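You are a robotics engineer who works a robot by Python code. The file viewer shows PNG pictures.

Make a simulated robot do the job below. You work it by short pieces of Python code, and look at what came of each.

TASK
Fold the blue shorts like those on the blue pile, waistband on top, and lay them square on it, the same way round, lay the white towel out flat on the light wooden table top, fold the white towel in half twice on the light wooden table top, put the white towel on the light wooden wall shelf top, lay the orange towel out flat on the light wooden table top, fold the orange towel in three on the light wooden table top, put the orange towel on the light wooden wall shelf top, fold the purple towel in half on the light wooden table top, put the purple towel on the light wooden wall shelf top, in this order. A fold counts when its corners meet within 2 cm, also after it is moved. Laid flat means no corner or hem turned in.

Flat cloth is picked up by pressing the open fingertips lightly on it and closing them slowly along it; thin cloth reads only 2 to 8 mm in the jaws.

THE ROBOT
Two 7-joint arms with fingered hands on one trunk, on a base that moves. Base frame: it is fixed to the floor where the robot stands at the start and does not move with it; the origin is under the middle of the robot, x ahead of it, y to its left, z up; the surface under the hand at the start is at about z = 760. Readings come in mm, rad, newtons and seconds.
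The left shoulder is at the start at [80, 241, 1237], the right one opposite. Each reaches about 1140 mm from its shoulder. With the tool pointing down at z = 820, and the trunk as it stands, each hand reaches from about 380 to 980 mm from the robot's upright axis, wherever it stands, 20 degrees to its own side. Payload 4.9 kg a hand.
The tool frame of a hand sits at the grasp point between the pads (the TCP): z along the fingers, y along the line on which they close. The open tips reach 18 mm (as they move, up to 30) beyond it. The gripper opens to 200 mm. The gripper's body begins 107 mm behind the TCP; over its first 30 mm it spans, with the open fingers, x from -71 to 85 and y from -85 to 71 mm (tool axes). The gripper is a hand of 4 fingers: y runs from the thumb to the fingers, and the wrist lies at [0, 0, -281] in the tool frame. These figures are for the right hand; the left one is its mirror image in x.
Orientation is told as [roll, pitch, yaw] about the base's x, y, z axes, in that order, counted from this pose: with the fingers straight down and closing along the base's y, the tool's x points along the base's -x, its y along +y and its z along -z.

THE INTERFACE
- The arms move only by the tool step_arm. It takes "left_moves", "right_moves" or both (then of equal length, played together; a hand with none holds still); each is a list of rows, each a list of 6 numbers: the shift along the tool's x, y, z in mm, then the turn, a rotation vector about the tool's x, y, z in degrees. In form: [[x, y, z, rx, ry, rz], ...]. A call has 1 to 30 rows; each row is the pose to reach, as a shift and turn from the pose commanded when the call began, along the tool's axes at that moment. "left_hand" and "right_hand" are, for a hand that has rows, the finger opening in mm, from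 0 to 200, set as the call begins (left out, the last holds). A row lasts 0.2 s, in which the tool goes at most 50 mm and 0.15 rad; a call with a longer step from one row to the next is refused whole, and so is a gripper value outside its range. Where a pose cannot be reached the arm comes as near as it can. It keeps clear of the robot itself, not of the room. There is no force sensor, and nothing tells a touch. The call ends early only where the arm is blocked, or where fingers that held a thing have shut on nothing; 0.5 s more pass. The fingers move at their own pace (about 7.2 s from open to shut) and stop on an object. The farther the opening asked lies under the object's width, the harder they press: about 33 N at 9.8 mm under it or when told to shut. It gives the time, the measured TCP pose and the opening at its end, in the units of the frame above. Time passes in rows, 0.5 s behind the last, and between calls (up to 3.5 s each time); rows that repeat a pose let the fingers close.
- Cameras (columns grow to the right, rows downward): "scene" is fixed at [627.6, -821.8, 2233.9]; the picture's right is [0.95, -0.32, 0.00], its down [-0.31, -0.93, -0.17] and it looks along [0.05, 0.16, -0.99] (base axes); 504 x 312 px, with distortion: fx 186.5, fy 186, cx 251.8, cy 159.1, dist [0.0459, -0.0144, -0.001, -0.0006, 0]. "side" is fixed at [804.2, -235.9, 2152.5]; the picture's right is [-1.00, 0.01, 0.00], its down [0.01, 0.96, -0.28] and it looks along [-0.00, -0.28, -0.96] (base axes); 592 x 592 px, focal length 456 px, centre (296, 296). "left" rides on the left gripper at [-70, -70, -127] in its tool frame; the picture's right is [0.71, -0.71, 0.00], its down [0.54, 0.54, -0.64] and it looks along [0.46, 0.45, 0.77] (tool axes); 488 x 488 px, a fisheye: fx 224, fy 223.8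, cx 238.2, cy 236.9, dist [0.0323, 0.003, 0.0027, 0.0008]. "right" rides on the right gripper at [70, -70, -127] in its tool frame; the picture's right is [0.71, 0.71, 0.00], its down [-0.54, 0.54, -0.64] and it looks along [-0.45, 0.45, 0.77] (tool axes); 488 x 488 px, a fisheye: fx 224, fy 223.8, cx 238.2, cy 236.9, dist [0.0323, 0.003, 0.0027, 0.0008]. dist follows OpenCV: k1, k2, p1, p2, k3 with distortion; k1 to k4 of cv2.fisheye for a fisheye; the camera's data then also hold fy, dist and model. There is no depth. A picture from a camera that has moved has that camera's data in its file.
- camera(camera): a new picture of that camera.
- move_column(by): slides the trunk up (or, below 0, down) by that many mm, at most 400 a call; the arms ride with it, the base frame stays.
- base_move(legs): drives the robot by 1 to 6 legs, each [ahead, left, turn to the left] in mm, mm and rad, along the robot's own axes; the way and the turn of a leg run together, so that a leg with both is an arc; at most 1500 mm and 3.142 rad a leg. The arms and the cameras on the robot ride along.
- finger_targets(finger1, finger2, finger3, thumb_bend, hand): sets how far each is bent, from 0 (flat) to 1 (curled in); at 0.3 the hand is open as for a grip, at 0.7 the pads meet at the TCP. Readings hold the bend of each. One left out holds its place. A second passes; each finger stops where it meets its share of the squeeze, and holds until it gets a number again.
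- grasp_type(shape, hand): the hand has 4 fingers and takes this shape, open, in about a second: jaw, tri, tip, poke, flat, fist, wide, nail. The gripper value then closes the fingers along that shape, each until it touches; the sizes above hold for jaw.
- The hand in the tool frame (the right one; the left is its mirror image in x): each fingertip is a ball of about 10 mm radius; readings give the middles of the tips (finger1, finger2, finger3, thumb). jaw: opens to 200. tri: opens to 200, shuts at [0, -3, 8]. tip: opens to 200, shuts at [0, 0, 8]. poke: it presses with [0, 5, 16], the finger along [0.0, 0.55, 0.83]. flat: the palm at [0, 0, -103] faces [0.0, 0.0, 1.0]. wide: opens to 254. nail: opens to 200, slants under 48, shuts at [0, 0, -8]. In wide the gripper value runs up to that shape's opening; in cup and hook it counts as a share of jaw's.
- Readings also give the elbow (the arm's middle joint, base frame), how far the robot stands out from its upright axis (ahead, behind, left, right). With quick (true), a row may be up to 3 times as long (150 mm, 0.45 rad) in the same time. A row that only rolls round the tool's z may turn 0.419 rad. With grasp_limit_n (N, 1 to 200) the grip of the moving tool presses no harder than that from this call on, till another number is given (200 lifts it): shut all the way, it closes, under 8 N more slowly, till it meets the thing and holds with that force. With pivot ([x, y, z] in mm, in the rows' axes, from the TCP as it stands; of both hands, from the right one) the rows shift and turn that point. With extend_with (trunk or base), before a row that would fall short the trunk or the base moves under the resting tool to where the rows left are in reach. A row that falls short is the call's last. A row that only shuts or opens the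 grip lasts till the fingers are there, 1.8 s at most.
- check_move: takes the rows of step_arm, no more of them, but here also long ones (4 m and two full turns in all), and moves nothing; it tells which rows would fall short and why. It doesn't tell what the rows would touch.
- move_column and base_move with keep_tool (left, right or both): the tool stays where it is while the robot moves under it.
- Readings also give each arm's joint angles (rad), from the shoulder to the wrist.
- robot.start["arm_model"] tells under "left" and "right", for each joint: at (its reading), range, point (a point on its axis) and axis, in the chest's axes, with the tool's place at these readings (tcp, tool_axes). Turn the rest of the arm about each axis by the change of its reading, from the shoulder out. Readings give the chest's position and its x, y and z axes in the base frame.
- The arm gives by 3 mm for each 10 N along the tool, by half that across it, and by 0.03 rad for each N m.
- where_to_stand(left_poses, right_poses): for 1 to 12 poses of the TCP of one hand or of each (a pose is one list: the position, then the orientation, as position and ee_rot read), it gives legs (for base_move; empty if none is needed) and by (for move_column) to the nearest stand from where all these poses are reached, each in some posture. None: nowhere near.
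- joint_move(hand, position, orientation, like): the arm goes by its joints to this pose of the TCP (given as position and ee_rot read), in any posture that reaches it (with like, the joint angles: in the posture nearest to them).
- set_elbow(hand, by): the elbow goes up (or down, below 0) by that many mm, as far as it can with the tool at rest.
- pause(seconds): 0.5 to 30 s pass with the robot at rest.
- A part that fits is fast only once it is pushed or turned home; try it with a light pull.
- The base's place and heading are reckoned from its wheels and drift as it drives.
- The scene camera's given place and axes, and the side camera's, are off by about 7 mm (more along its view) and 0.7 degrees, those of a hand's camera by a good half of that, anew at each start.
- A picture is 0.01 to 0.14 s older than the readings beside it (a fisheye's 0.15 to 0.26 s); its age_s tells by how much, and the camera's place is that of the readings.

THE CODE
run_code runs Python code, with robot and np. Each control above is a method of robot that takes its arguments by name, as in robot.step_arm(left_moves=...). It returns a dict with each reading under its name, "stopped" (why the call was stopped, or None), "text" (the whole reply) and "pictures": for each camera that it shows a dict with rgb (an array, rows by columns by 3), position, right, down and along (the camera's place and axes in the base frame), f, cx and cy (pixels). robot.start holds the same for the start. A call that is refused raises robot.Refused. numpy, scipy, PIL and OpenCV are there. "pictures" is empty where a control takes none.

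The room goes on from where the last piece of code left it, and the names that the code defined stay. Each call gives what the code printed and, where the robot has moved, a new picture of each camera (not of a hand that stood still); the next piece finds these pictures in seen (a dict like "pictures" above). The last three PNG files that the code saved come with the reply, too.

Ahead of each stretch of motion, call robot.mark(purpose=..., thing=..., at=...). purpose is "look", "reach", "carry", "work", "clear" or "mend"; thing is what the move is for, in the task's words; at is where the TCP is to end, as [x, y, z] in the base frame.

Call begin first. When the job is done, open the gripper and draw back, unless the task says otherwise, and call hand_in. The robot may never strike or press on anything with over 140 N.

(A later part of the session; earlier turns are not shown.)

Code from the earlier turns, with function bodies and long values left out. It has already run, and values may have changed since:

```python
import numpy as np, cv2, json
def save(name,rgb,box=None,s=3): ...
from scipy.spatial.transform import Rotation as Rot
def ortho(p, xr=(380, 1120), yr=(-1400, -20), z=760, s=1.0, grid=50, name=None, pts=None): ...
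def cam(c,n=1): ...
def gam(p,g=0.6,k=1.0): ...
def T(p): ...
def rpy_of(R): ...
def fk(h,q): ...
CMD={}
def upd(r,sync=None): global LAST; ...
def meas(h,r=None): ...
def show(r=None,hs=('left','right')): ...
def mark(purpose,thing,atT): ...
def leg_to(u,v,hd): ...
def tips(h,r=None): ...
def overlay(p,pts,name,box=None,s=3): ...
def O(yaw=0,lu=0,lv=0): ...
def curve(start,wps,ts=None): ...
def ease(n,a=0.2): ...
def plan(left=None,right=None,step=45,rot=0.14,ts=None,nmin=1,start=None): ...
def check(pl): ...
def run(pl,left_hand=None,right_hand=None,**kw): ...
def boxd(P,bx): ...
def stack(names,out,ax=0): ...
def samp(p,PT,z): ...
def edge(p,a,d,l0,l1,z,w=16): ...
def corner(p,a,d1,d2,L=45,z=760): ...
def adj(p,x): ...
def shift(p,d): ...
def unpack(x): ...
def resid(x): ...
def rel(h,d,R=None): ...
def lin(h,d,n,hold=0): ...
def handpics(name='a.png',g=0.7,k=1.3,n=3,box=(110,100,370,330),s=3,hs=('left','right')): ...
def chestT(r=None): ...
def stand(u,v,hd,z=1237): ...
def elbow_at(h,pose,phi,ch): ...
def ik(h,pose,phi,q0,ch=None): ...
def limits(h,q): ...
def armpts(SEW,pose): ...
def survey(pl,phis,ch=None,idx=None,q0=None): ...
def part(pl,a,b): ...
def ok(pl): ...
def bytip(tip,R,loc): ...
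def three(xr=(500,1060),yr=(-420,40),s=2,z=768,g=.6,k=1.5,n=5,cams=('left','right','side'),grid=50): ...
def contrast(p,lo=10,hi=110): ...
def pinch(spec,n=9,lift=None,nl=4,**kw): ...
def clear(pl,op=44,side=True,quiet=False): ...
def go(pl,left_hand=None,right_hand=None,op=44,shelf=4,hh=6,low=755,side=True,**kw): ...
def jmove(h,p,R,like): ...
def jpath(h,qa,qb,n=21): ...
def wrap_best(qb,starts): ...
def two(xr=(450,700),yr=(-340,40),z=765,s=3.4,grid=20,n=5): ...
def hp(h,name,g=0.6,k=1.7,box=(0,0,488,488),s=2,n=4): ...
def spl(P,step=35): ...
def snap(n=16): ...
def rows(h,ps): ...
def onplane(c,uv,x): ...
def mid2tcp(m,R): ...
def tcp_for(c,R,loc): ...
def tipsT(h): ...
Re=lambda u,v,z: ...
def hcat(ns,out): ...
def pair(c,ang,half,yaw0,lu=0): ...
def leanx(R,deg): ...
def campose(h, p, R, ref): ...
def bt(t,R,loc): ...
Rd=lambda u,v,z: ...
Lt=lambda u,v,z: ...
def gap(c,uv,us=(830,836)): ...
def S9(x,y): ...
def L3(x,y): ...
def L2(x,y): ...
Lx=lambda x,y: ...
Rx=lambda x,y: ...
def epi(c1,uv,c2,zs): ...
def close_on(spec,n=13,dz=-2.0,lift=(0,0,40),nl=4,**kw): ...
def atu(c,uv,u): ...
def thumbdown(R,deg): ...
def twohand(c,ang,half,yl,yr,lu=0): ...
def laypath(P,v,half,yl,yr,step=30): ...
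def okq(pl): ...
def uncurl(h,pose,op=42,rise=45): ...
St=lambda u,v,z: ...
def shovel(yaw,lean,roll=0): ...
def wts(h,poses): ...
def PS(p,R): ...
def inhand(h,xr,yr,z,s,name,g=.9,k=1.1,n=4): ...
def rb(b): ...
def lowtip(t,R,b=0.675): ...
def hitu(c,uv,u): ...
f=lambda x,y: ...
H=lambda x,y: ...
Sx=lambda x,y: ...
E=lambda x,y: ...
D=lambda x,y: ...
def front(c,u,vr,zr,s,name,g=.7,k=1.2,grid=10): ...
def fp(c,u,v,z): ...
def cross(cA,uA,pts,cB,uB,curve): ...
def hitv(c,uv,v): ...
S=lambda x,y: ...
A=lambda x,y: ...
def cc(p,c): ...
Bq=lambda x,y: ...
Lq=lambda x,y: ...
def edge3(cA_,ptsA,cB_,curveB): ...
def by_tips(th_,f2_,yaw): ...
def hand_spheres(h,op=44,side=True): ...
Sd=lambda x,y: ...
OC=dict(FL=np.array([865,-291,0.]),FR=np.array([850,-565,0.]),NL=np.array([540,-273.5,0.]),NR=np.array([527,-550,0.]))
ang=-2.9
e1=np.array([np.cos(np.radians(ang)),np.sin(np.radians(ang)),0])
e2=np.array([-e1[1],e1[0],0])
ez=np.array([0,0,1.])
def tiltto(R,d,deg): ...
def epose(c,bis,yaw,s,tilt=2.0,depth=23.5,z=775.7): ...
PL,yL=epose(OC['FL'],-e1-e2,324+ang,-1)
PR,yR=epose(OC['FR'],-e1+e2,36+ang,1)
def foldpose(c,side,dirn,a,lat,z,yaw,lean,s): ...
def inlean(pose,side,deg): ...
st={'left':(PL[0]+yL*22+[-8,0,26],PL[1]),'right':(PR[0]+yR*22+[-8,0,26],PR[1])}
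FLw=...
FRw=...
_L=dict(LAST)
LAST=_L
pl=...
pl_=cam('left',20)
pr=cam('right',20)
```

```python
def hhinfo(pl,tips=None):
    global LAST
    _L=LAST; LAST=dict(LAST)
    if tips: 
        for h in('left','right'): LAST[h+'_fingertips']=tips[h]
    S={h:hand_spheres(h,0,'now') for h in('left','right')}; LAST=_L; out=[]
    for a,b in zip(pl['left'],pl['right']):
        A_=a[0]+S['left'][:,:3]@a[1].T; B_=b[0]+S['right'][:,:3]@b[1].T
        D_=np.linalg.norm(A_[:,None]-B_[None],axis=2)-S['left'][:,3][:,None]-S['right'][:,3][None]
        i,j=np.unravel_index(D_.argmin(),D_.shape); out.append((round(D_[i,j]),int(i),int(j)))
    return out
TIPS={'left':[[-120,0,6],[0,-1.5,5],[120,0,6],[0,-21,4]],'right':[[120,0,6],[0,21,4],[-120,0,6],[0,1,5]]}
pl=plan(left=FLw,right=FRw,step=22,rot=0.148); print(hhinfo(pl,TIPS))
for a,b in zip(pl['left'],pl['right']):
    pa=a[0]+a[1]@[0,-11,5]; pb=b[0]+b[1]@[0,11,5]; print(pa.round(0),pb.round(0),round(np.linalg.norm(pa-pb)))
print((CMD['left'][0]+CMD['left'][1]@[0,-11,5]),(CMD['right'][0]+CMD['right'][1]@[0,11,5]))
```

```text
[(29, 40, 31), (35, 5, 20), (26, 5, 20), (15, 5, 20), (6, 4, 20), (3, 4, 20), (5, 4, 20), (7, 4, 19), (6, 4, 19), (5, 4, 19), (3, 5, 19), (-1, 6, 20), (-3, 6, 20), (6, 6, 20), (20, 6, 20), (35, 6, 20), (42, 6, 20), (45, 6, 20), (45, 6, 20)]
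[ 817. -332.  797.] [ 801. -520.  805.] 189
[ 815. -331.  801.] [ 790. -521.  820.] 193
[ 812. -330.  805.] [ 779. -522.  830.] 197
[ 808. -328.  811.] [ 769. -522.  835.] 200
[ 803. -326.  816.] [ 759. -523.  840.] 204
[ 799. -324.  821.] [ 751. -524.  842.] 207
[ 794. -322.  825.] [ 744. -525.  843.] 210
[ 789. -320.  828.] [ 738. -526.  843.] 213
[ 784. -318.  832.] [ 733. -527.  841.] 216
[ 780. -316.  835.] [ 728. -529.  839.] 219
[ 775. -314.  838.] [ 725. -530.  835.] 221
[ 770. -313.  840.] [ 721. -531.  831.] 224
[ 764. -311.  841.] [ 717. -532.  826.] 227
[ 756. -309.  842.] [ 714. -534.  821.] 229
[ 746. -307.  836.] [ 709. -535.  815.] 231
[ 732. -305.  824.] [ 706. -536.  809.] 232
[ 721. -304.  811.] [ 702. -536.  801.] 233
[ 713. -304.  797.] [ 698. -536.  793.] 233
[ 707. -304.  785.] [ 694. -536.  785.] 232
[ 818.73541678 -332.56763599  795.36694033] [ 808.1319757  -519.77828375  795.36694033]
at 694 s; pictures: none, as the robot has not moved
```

```python
import inspect
import linecache
ks=sorted([k for k in linecache.cache if k.startswith('code')],key=lambda s:int(s[4:]) if s[4:].isdigit() else -1)
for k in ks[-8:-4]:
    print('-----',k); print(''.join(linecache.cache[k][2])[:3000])
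c=three(xr=(480,960),yr=(-660,-180),s=2,z=762,g=.7,k=1.2,n=6)
show()
```

```text
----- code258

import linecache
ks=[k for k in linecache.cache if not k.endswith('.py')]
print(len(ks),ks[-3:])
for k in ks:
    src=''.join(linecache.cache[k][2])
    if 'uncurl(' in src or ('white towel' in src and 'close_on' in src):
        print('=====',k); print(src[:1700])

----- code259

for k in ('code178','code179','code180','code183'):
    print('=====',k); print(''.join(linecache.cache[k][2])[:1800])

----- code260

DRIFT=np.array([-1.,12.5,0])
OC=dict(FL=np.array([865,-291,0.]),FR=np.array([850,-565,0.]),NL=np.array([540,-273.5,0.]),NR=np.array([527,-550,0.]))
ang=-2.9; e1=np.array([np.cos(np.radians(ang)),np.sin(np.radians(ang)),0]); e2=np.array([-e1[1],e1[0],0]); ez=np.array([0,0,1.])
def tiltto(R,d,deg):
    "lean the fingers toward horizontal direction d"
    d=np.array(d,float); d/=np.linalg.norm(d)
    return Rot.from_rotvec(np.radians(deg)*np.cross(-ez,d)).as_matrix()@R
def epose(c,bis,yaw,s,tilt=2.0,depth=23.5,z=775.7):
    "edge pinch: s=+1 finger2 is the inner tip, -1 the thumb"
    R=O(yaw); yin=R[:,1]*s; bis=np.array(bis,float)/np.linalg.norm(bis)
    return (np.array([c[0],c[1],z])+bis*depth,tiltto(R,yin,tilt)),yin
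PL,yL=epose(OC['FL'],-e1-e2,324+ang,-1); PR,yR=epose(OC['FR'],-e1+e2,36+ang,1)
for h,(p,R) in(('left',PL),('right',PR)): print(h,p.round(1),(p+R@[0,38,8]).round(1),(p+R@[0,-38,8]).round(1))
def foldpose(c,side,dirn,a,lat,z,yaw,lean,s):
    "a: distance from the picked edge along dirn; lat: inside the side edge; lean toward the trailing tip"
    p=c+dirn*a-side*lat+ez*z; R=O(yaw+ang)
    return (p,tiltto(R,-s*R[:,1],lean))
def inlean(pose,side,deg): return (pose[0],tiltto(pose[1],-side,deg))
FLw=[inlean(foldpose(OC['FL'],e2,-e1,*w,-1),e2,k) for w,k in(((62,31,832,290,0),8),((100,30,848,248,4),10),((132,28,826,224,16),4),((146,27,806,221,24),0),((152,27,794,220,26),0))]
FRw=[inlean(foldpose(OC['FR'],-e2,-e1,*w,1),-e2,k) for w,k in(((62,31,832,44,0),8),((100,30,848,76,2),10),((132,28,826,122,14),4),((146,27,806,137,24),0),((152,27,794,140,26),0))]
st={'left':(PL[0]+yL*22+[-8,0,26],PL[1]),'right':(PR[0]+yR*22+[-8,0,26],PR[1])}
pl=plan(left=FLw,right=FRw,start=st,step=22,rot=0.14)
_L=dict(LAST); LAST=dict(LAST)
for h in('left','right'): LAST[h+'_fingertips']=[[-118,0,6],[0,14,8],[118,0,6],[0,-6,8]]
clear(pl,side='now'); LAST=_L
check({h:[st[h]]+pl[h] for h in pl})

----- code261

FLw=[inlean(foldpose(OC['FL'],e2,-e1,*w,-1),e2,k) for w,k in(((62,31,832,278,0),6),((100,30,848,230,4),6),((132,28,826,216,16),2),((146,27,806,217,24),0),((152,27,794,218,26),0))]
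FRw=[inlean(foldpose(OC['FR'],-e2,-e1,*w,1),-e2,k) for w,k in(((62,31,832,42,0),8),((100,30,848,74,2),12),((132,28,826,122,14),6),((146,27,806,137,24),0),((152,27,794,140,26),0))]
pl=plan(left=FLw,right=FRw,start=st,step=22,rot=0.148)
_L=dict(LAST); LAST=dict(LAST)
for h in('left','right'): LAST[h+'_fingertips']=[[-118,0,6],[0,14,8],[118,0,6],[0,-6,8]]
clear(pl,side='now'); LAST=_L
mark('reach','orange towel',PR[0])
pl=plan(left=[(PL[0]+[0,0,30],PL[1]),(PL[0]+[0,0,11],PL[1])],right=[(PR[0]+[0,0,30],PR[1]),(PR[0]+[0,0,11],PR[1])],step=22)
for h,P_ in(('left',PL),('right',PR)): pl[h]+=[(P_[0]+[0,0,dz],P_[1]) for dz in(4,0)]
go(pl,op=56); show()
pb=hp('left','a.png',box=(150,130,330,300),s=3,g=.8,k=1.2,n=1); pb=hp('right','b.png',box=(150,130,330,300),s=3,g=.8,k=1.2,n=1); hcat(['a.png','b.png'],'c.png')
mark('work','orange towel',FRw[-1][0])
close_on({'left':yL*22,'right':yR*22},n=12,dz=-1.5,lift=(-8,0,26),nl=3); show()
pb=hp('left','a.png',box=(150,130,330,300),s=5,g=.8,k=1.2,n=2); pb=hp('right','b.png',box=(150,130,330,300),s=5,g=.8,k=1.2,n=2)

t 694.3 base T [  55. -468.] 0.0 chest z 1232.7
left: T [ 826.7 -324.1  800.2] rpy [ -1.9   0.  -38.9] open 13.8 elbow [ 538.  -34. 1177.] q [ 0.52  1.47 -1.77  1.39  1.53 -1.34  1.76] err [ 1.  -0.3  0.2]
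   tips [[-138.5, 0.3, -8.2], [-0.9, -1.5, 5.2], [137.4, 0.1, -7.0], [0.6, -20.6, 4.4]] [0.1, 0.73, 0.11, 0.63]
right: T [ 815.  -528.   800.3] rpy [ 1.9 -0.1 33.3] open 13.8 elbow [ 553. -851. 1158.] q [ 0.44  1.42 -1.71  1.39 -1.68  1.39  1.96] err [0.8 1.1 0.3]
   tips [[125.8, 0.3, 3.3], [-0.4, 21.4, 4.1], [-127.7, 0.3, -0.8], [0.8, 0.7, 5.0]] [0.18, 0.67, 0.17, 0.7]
at 694 s; pictures: a.png, b.png, c.png
```

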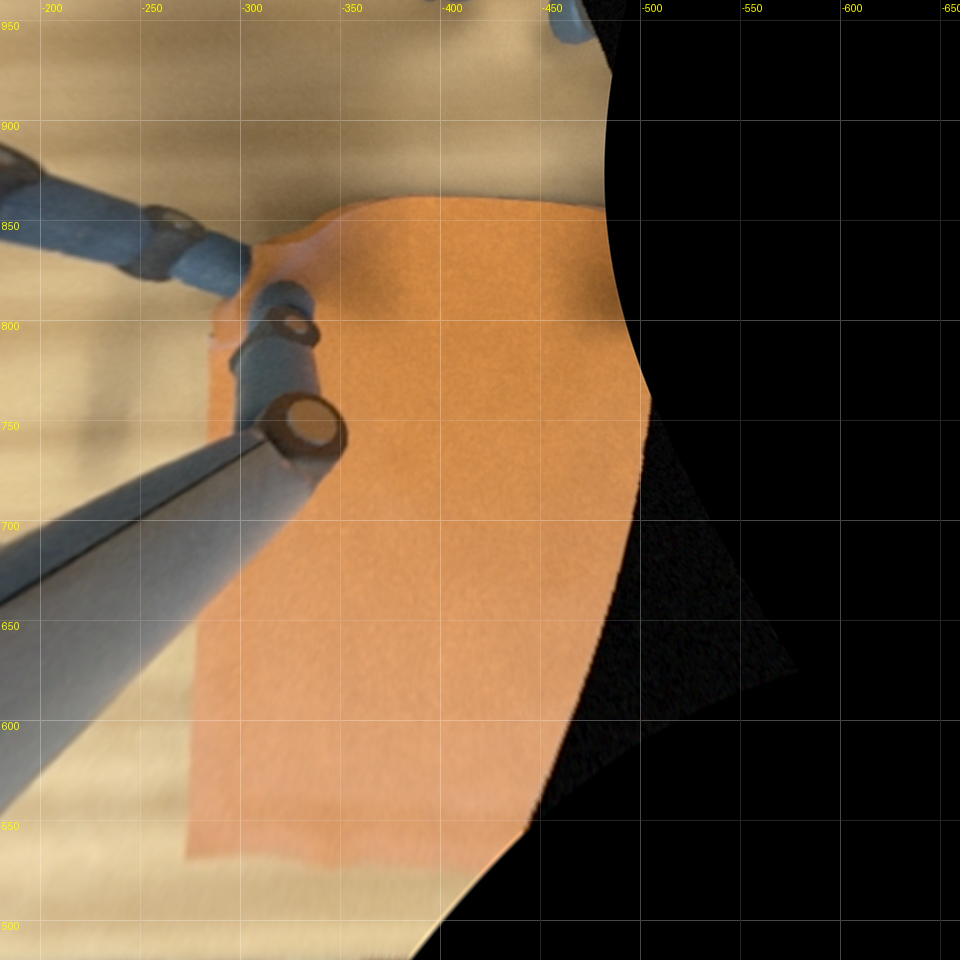

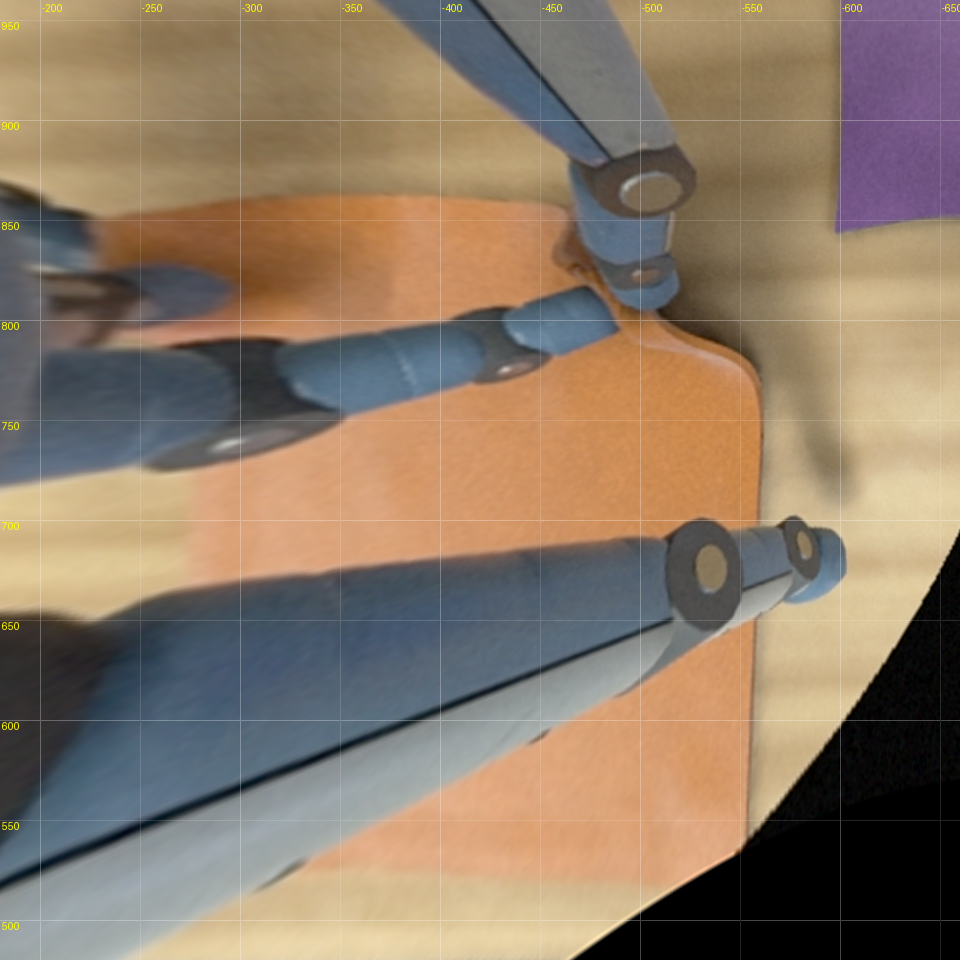

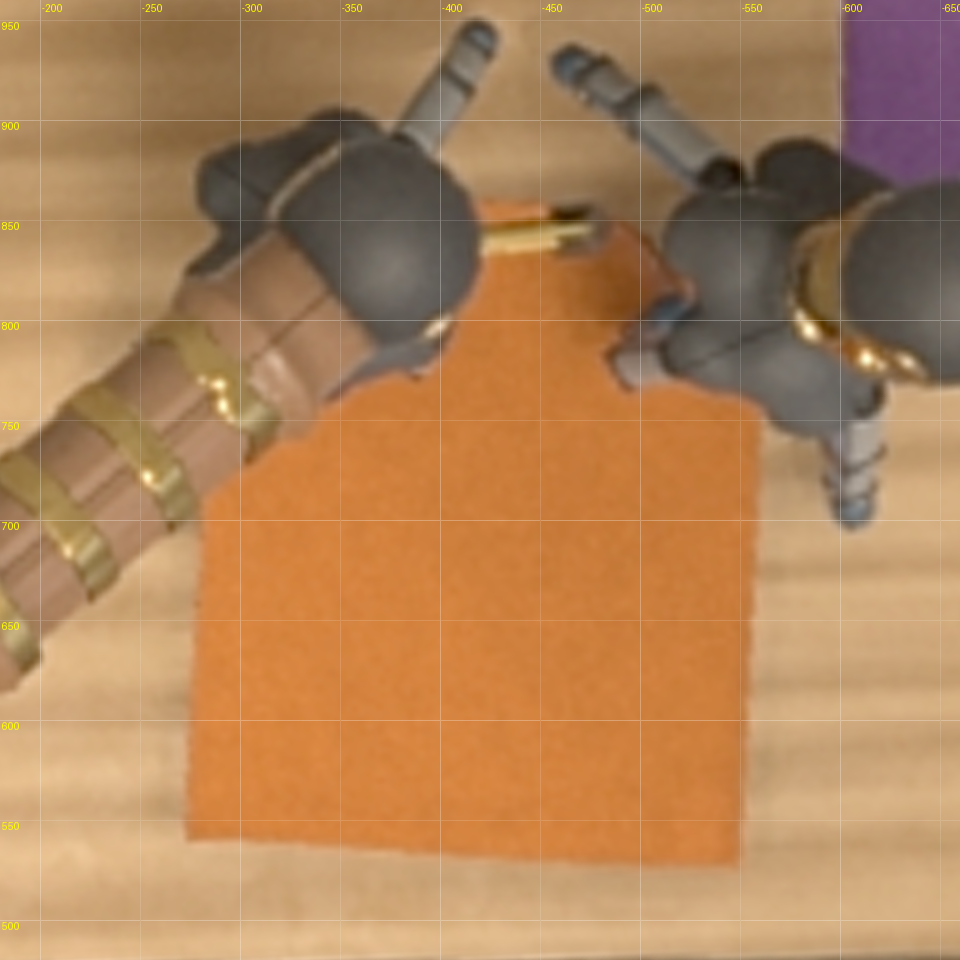

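```python
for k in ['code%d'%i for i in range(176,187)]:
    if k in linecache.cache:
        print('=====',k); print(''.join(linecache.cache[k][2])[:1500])
pl_=cam('left',12); pr=cam('right',12)
save('a.png',gam(pl_,.6,1.25)['rgb'],(150,130,330,310),5)
save('b.png',gam(pr,.6,1.25)['rgb'],(150,130,330,310),5)
```

```text
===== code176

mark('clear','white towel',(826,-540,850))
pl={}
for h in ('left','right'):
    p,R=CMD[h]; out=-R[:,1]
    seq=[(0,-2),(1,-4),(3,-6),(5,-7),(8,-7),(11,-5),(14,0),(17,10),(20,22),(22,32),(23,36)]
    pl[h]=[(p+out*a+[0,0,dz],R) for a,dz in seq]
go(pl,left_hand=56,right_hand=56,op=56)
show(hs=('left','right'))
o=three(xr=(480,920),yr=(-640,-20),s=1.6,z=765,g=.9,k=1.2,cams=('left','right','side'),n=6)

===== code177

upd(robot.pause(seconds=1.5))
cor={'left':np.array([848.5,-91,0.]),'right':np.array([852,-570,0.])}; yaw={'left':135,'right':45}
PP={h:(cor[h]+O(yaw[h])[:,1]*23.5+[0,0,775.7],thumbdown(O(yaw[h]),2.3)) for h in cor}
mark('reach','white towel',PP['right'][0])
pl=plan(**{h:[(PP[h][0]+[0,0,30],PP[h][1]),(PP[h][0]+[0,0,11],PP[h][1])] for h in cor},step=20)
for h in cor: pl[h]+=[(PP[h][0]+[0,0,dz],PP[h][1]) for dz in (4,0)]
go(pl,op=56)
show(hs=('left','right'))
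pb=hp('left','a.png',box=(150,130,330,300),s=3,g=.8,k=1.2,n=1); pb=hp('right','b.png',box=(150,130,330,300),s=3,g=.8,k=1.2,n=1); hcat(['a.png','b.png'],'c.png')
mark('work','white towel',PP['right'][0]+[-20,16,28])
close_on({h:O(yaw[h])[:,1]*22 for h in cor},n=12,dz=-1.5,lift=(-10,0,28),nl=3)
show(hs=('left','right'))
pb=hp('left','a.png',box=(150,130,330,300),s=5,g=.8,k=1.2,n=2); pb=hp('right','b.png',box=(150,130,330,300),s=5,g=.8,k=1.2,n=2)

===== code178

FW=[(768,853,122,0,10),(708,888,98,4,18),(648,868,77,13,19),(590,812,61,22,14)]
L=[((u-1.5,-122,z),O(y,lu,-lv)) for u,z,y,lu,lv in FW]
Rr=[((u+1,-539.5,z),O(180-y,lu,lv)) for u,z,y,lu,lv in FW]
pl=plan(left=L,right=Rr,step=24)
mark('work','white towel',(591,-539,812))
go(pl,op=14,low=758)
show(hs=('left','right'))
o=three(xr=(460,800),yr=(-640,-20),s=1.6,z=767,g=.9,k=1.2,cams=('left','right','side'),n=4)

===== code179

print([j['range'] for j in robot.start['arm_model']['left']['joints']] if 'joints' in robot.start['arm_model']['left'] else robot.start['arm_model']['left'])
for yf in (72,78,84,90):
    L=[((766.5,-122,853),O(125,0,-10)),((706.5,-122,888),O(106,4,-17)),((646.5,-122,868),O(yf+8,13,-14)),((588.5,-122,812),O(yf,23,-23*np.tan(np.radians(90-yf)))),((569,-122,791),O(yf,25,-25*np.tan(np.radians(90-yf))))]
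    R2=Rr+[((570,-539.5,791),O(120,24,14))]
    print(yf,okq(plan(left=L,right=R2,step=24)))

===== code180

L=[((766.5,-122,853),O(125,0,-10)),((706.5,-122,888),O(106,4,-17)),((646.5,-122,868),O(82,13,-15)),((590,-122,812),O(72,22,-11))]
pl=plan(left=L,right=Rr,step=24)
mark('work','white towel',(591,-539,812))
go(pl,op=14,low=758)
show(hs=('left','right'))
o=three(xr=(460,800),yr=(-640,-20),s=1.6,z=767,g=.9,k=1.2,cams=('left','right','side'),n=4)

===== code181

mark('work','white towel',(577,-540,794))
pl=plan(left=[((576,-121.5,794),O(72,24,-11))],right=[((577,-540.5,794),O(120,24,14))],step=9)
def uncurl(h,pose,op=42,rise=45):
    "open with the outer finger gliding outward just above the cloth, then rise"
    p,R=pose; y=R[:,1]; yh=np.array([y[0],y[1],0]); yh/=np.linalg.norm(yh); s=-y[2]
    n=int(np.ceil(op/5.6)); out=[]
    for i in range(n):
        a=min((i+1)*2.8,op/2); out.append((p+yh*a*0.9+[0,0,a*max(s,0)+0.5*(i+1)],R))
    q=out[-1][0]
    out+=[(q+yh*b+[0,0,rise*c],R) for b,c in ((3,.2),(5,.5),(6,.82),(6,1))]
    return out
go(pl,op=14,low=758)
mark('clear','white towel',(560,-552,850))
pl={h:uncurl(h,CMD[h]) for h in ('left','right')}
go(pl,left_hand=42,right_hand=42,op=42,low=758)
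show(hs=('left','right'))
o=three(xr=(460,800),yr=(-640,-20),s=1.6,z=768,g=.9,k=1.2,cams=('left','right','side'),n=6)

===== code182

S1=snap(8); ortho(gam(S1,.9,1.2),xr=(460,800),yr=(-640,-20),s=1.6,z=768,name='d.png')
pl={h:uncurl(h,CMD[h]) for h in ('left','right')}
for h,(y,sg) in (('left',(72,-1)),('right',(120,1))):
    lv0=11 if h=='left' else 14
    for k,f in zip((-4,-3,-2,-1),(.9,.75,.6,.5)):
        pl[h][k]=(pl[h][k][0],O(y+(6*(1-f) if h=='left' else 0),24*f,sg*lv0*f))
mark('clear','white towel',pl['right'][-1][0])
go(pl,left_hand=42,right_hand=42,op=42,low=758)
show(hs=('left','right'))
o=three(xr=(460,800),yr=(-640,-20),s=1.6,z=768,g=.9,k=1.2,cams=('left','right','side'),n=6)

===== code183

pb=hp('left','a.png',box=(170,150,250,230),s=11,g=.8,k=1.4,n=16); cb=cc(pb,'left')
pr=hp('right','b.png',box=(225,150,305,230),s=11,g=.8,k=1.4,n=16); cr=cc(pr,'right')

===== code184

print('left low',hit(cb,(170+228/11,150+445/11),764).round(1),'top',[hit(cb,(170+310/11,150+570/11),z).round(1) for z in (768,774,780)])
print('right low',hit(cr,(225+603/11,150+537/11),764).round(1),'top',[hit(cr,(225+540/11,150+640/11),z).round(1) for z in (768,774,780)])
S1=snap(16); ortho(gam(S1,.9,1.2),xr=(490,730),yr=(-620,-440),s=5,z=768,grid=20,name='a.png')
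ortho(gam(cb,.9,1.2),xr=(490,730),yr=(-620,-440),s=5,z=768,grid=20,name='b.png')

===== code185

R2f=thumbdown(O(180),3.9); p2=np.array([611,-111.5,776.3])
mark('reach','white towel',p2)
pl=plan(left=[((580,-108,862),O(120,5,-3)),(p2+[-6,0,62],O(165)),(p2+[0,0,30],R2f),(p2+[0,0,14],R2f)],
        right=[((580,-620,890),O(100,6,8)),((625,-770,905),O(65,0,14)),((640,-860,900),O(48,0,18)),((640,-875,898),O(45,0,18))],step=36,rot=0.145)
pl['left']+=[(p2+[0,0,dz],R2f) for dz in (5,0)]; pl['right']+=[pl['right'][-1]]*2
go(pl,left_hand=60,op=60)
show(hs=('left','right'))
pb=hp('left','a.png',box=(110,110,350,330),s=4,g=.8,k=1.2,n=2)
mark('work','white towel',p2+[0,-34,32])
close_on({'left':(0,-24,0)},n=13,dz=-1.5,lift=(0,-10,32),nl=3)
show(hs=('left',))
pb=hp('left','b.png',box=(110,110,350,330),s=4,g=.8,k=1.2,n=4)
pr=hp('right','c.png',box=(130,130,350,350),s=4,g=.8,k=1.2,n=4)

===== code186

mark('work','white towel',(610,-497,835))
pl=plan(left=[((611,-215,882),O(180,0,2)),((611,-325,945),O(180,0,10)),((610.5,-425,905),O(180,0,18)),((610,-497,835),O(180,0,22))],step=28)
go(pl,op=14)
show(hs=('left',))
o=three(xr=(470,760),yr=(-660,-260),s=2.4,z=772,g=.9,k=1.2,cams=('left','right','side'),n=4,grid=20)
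at 694 s; pictures: a.png, b.png
```

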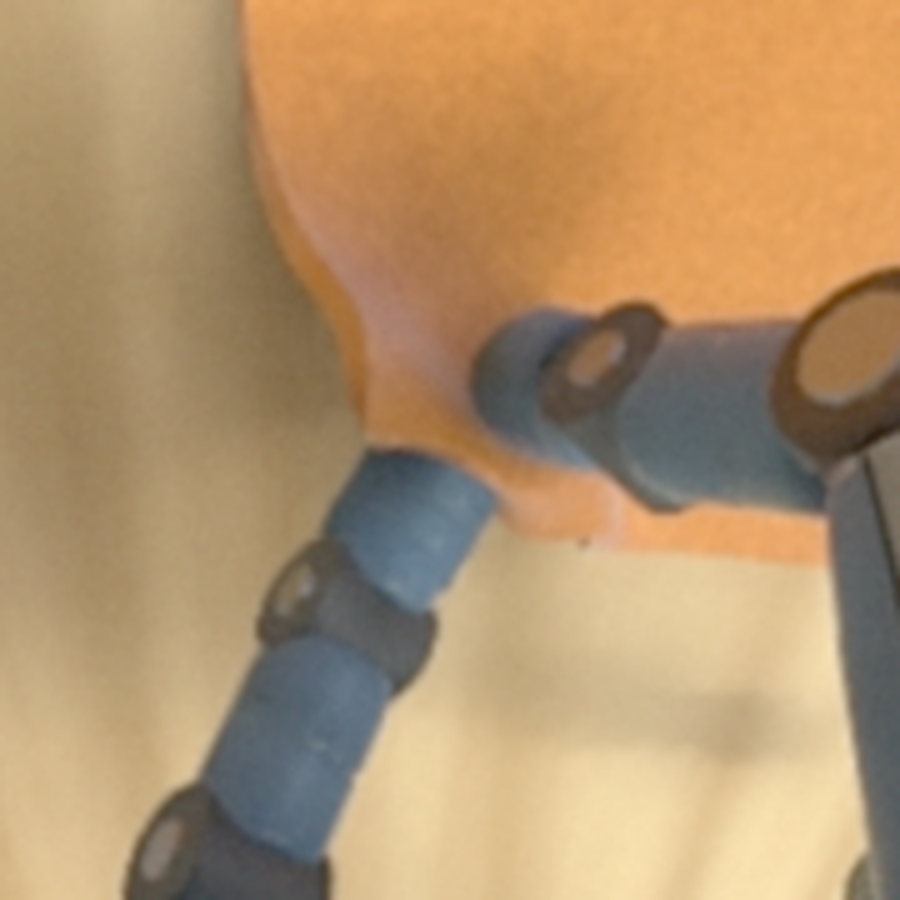

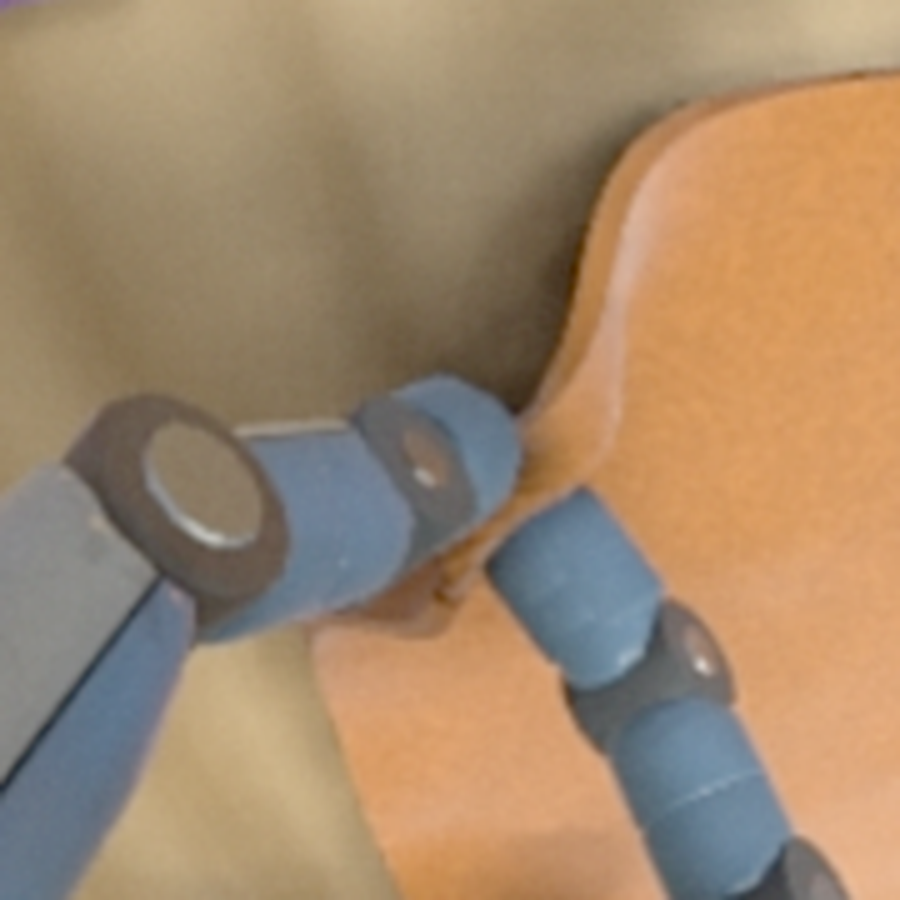

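```python
def pinchinfo(pl,oL,oR):
    for a,b in zip(pl['left'],pl['right']):
        pa=a[0]+a[1]@oL; pb=b[0]+b[1]@oR; print(pa.round(0),pb.round(0),round(np.linalg.norm(pa-pb)))
wl=[((52,33,820,292,0),4),((72,32,838,258,0),6),((98,31,846,228,3),6),((122,30,834,216,11),4),((140,29,816,216,20),2),((152,28,794,218,26),0)]
wr=[((52,33,820,35,0),6),((72,32,838,38,0),8),((98,31,846,62,2),10),((122,30,834,98,10),8),((140,29,816,126,19),3),((152,28,794,140,26),0)]
FLw=[inlean(foldpose(OC['FL'],e2,-e1,*w,-1),e2,k) for w,k in wl]
FRw=[inlean(foldpose(OC['FR'],-e2,-e1,*w,1),-e2,k) for w,k in wr]
ts=[0,1,2.1,3.2,4.4,5.4,6.1]
pl=plan(left=FLw,right=FRw,step=22,rot=0.148,ts=ts)
print(hhinfo(pl,TIPS)); print(hhinfo(pl))
pinchinfo(pl,[0,-11,5],[0,11,5]); clear(pl,side='now'); check(pl)
```

```text
[(23, 40, 31), (25, 40, 31), (28, 40, 31), (29, 6, 20), (30, 6, 20), (36, 6, 20), (47, 6, 20), (55, 6, 12), (47, 6, 12), (43, 5, 11), (45, 5, 11), (52, 5, 11), (64, 6, 11), (78, 6, 11), (68, 10, 19), (61, 10, 19), (55, 11, 20), (53, 11, 20), (57, 11, 20), (62, 5, 20), (50, 6, 20), (39, 6, 20), (33, 6, 20), (33, 6, 20), (34, 6, 20), (37, 6, 20), (40, 6, 20), (42, 6, 20), (43, 6, 20)]
[(23, 40, 31), (21, 6, 20), (15, 6, 20), (12, 6, 20), (15, 6, 19), (25, 6, 19), (39, 5, 18), (42, 6, 12), (30, 6, 12), (23, 6, 11), (23, 6, 11), (33, 6, 11), (49, 6, 11), (66, 6, 11), (62, 10, 20), (54, 10, 20), (46, 11, 20), (44, 11, 20), (49, 11, 20), (58, 11, 20), (57, 5, 19), (45, 6, 20), (35, 6, 20), (31, 6, 20), (30, 6, 20), (32, 6, 20), (33, 6, 20), (35, 6, 20), (36, 6, 20)]
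[ 818. -332.  797.] [ 807. -520.  797.] 188
[ 816. -331.  799.] [ 806. -520.  799.] 189
[ 813. -330.  802.] [ 804. -520.  802.] 189
[ 810. -329.  805.] [ 802. -520.  806.] 191
[ 807. -328.  809.] [ 799. -520.  810.] 192
[ 802. -326.  814.] [ 795. -520.  815.] 194
[ 798. -324.  818.] [ 791. -520.  819.] 196
[ 793. -322.  823.] [ 787. -520.  824.] 198
[ 789. -320.  827.] [ 782. -520.  828.] 200
[ 784. -318.  831.] [ 777. -520.  832.] 202
[ 779. -317.  833.] [ 772. -520.  835.] 203
[ 774. -315.  836.] [ 766. -520.  837.] 206
[ 769. -313.  838.] [ 759. -521.  840.] 208
[ 763. -311.  839.] [ 752. -522.  841.] 211
[ 758. -310.  840.] [ 745. -523.  842.] 213
[ 754. -309.  839.] [ 739. -524.  841.] 215
[ 749. -309.  837.] [ 734. -525.  838.] 217
[ 745. -308.  833.] [ 729. -526.  835.] 219
[ 740. -307.  830.] [ 724. -528.  831.] 221
[ 736. -307.  826.] [ 719. -529.  827.] 223
[ 731. -307.  822.] [ 715. -530.  823.] 224
[ 727. -306.  818.] [ 711. -531.  818.] 226
[ 723. -306.  812.] [ 708. -533.  813.] 227
[ 719. -306.  807.] [ 704. -533.  807.] 228
[ 715. -306.  801.] [ 701. -534.  801.] 229
[ 712. -305.  796.] [ 699. -534.  796.] 229
[ 710. -305.  791.] [ 697. -535.  791.] 230
[ 708. -305.  787.] [ 695. -535.  787.] 230
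[ 707. -305.  785.] [ 694. -535.  785.] 230
rows 29 lshelf=68@0 lwall=261@0 llow=777@28 rshelf=80@0 rwall=269@0 rlow=777@28 hh=12@3
every row is in reach
left fingertips at the last pose, as now bent (base frame): [[553.0, -449.0, 800.0], [676.0, -386.0, 789.0], [794.0, -316.0, 799.0], [667.0, -370.0, 780.0]]
right fingertips at the last pose, as now bent (base frame): [[723.0, -693.0, 791.0], [627.0, -610.0, 781.0], [557.0, -503.0, 794.0], [641.0, -598.0, 789.0]]
at 694 s; pictures: scene, side
```

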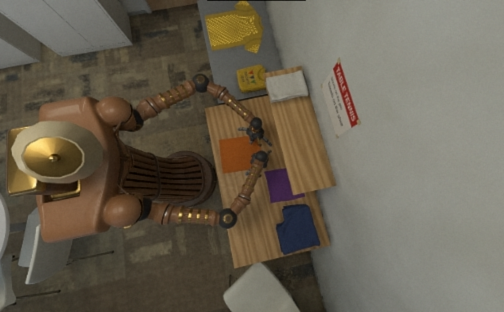

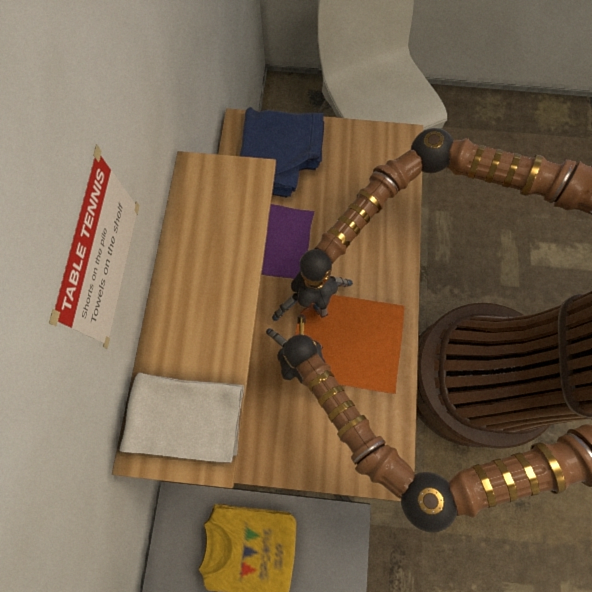

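```python
wl=[((52,33,820,292,0),4),((72,32,838,258,0),6),((98,32,846,228,3),6),((123,32,835,216,11),4),((142,32,817,216,20),2),((155,32,795,218,26),0)]
wr=[((52,33,820,35,0),6),((72,32,838,38,0),8),((98,32,846,62,2),10),((123,32,835,98,10),8),((142,32,817,126,19),3),((155,32,795,140,26),0)]
FLw=[inlean(foldpose(OC['FL'],e2,-e1,*w,-1),e2,k) for w,k in wl]
FRw=[inlean(foldpose(OC['FR'],-e2,-e1,*w,1),-e2,k) for w,k in wr]
pl=plan(left=FLw,right=FRw,step=22,rot=0.148,ts=ts)
print(min(hhinfo(pl,TIPS)),min(hhinfo(pl)))
mark('work','orange towel',FRw[-1][0])
go(pl,side='now',hh=5); show()
c=three(xr=(500,900),yr=(-620,-220),s=2.4,z=766,g=.7,k=1.2,n=6,grid=20)
```

```text
(23, 40, 31) (12, 6, 20)
rows 29 lshelf=68@0 lwall=261@0 llow=778@28 rshelf=80@0 rwall=269@0 rlow=778@28 hh=12@3
t 700.6 base T [  55. -468.] 0.0 chest z 1232.2
left: T [ 709.2 -315.5  794.8] rpy [  26.    -0.1 -145. ] open 13.8 elbow [ 401.  121. 1120.] q [ 1.    1.34 -1.84  2.01  1.19 -0.98  0.12] err [ 0.6 -0.4 -0.2]
   tips [[-115.8, -0.1, 6.5], [3.7, -1.0, 5.1], [115.7, -0.4, 6.2], [0.6, -20.6, 4.4]] [0.26, 0.73, 0.26, 0.64]
right: T [ 696.9 -523.4  795.1] rpy [-26.1  -0.3 137. ] open 13.1 elbow [ 477. -989. 1172.] q [ 0.79  1.47 -1.94  2.06 -2.12  0.91  0.64] err [0.1 1.8 0.1]
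   tips [[124.5, -0.3, 4.6], [-4.8, 20.5, 2.8], [-116.5, 0.5, 6.2], [0.8, 0.7, 5.0]] [0.19, 0.68, 0.26, 0.7]
at 701 s; pictures: scene, right, left, side, a.png, b.png, c.png
```

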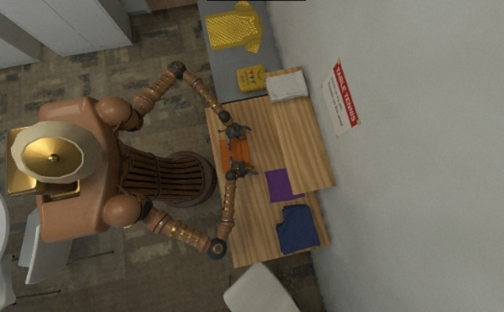

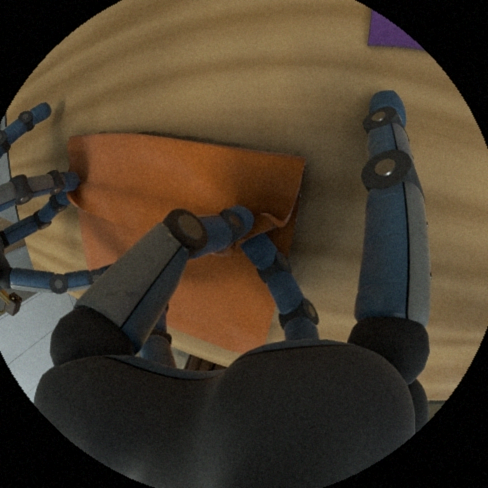

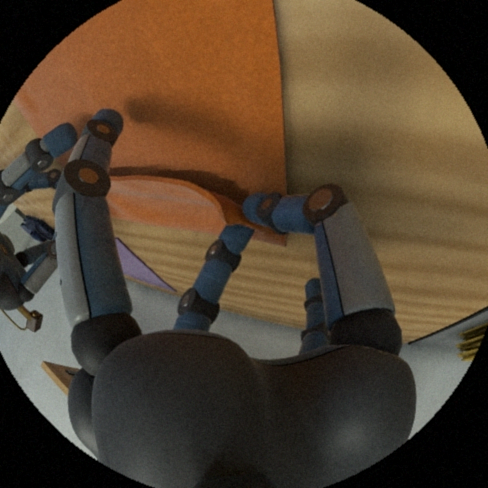

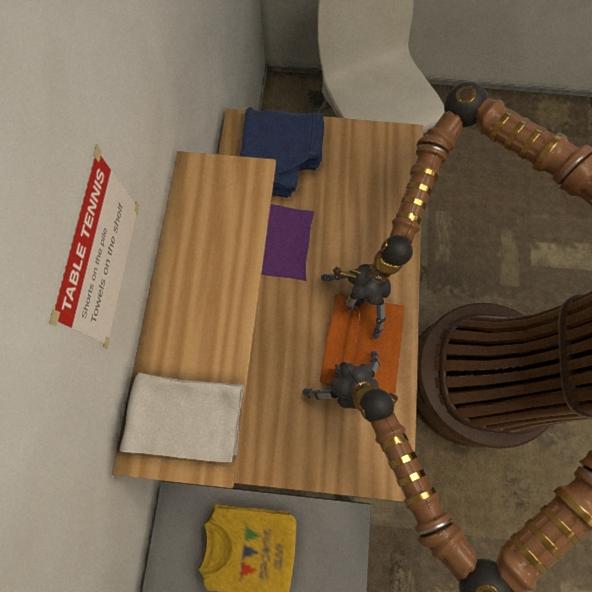

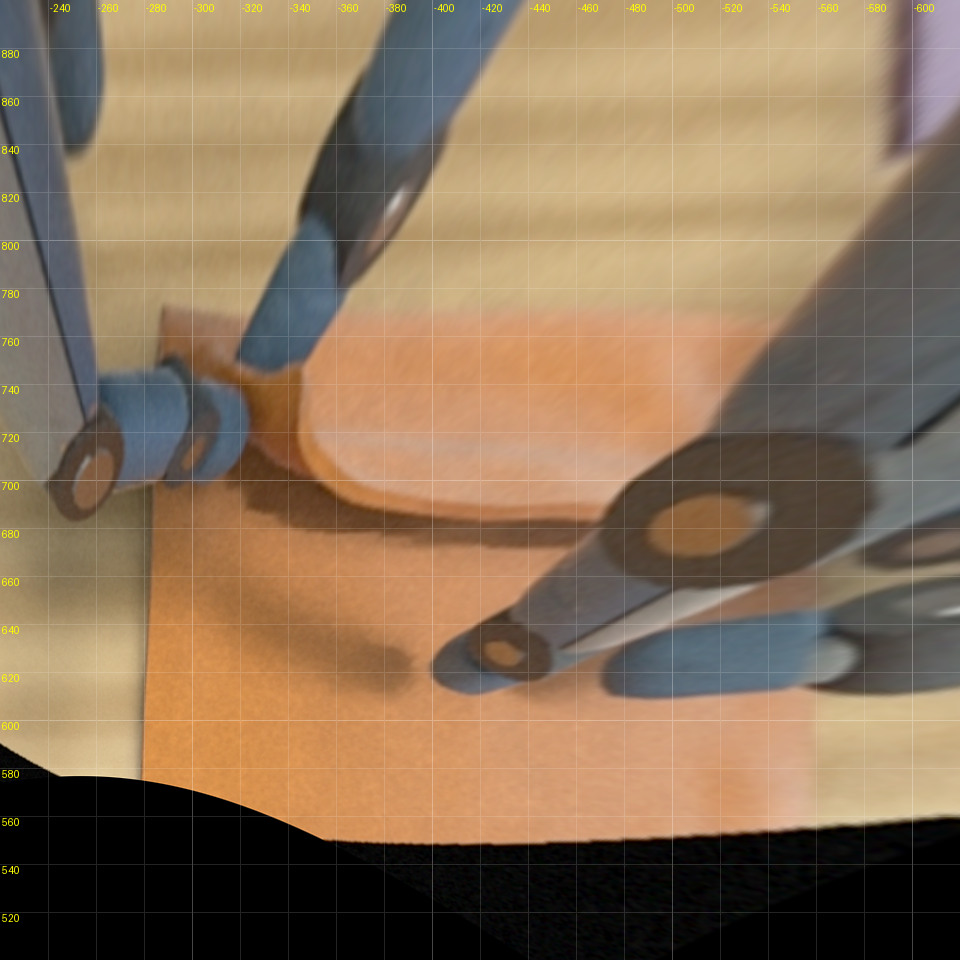

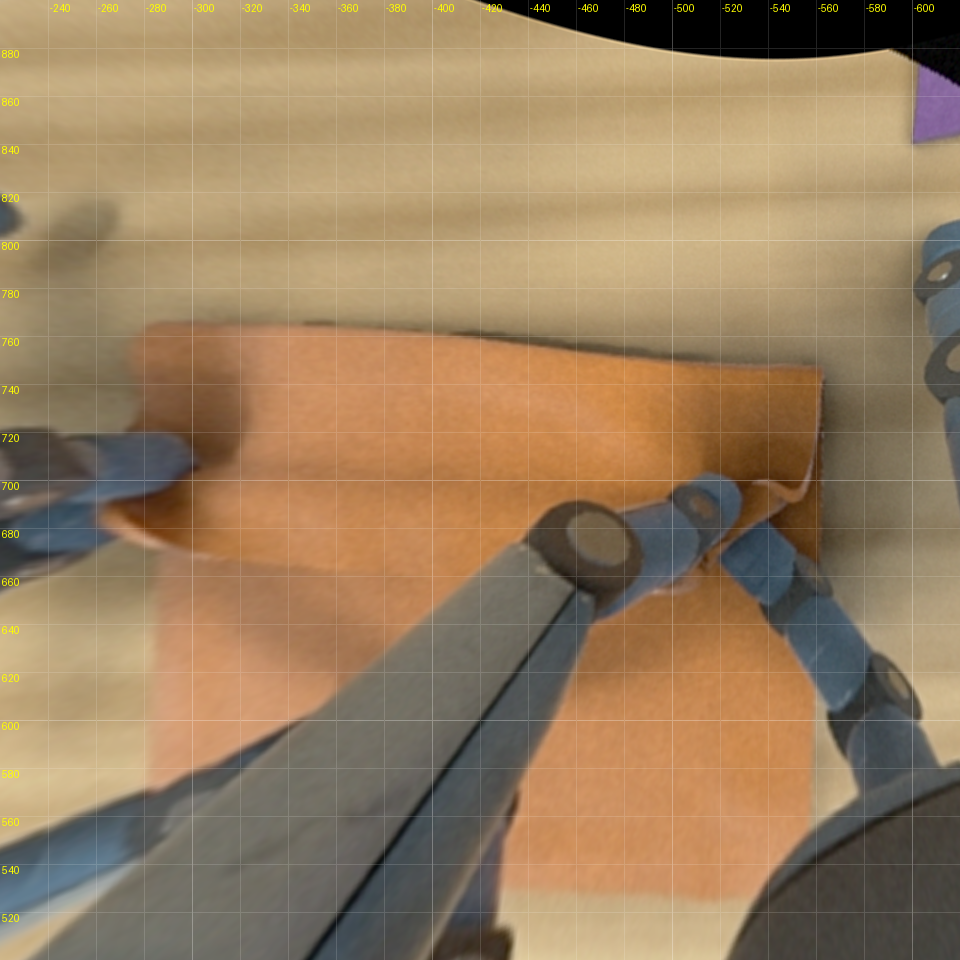

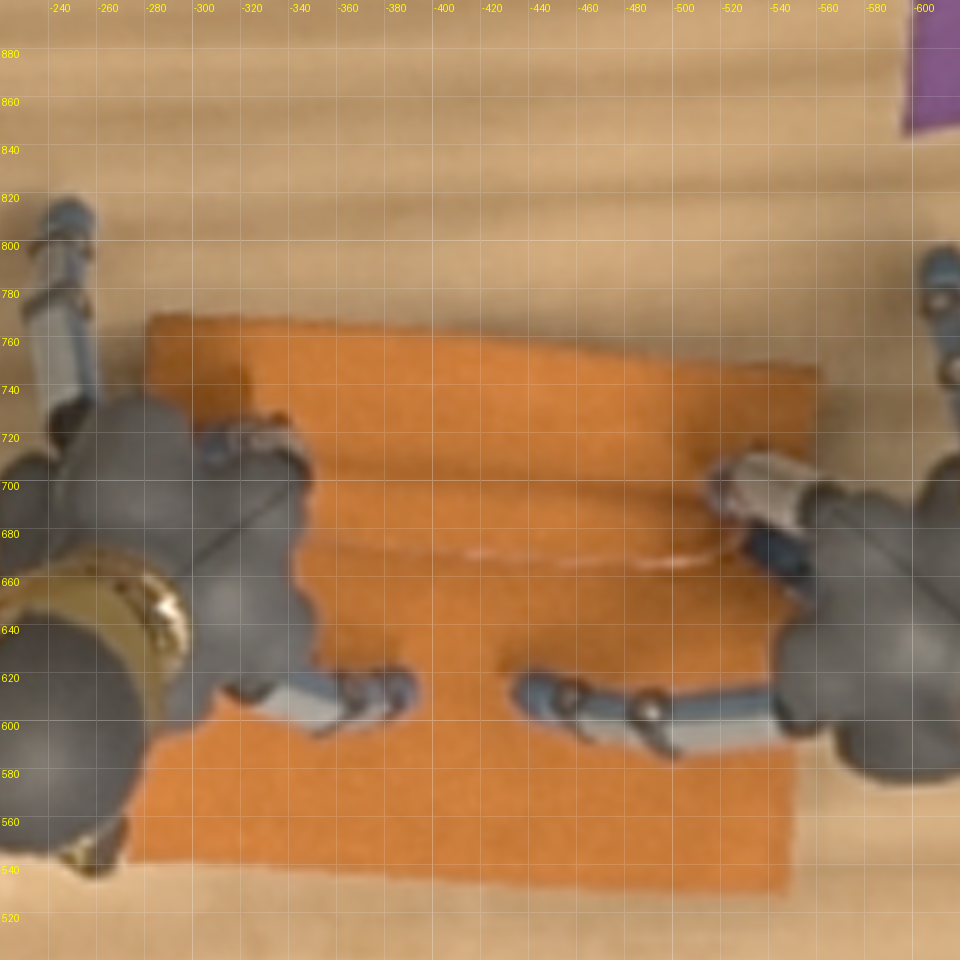

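```python
fl=foldpose(OC['FL'],e2,-e1,172,31.5,794,218,26,-1); fr=foldpose(OC['FR'],-e2,-e1,161,31.5,794,140,26,1)
pl=plan(left=[fl],right=[fr],step=6)
mark('work','orange towel',fr[0])
go(pl,side='now',hh=5); show()
S1=snap(10); ortho(gam(S1,.8,1.2),xr=(500,900),yr=(-620,-220),s=2.4,z=767,grid=20,name='a.png')
pl_=cam('left',8); pr=cam('right',8)
save('b.png',gam(pl_,.6,1.25)['rgb'],(170,150,320,280),6)
save('c.png',gam(pr,.6,1.25)['rgb'],(170,140,320,280),6)
```

```text
rows 4 lshelf=254@0 lwall=389@0 llow=777@2 rshelf=222@0 rwall=402@0 rlow=778@3 hh=40@0
t 701.8 base T [  55. -468.] 0.0 chest z 1232.1
left: T [ 692.9 -313.6  794. ] rpy [  26.    -0.1 -145. ] open 13.8 elbow [ 392.  128. 1117.] q [ 1.02  1.34 -1.85  2.05  1.16 -0.99  0.15] err [ 1.2  0.2 -0. ]
   tips [[-115.8, -0.1, 6.5], [3.7, -1.0, 5.1], [115.7, -0.4, 6.2], [0.6, -20.6, 4.4]] [0.26, 0.73, 0.26, 0.64]
right: T [ 691.7 -523.6  793.7] rpy [-26.1  -0.3 136.9] open 13.1 elbow [ 475. -990. 1170.] q [ 0.79  1.46 -1.94  2.07 -2.13  0.92  0.65] err [ 0.9  1.8 -0.3]
   tips [[124.5, -0.3, 4.6], [-4.8, 20.5, 2.8], [-116.5, 0.5, 6.2], [0.8, 0.7, 5.0]] [0.19, 0.68, 0.26, 0.7]
at 702 s; pictures: scene, right, left, side, a.png, b.png, c.png
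```

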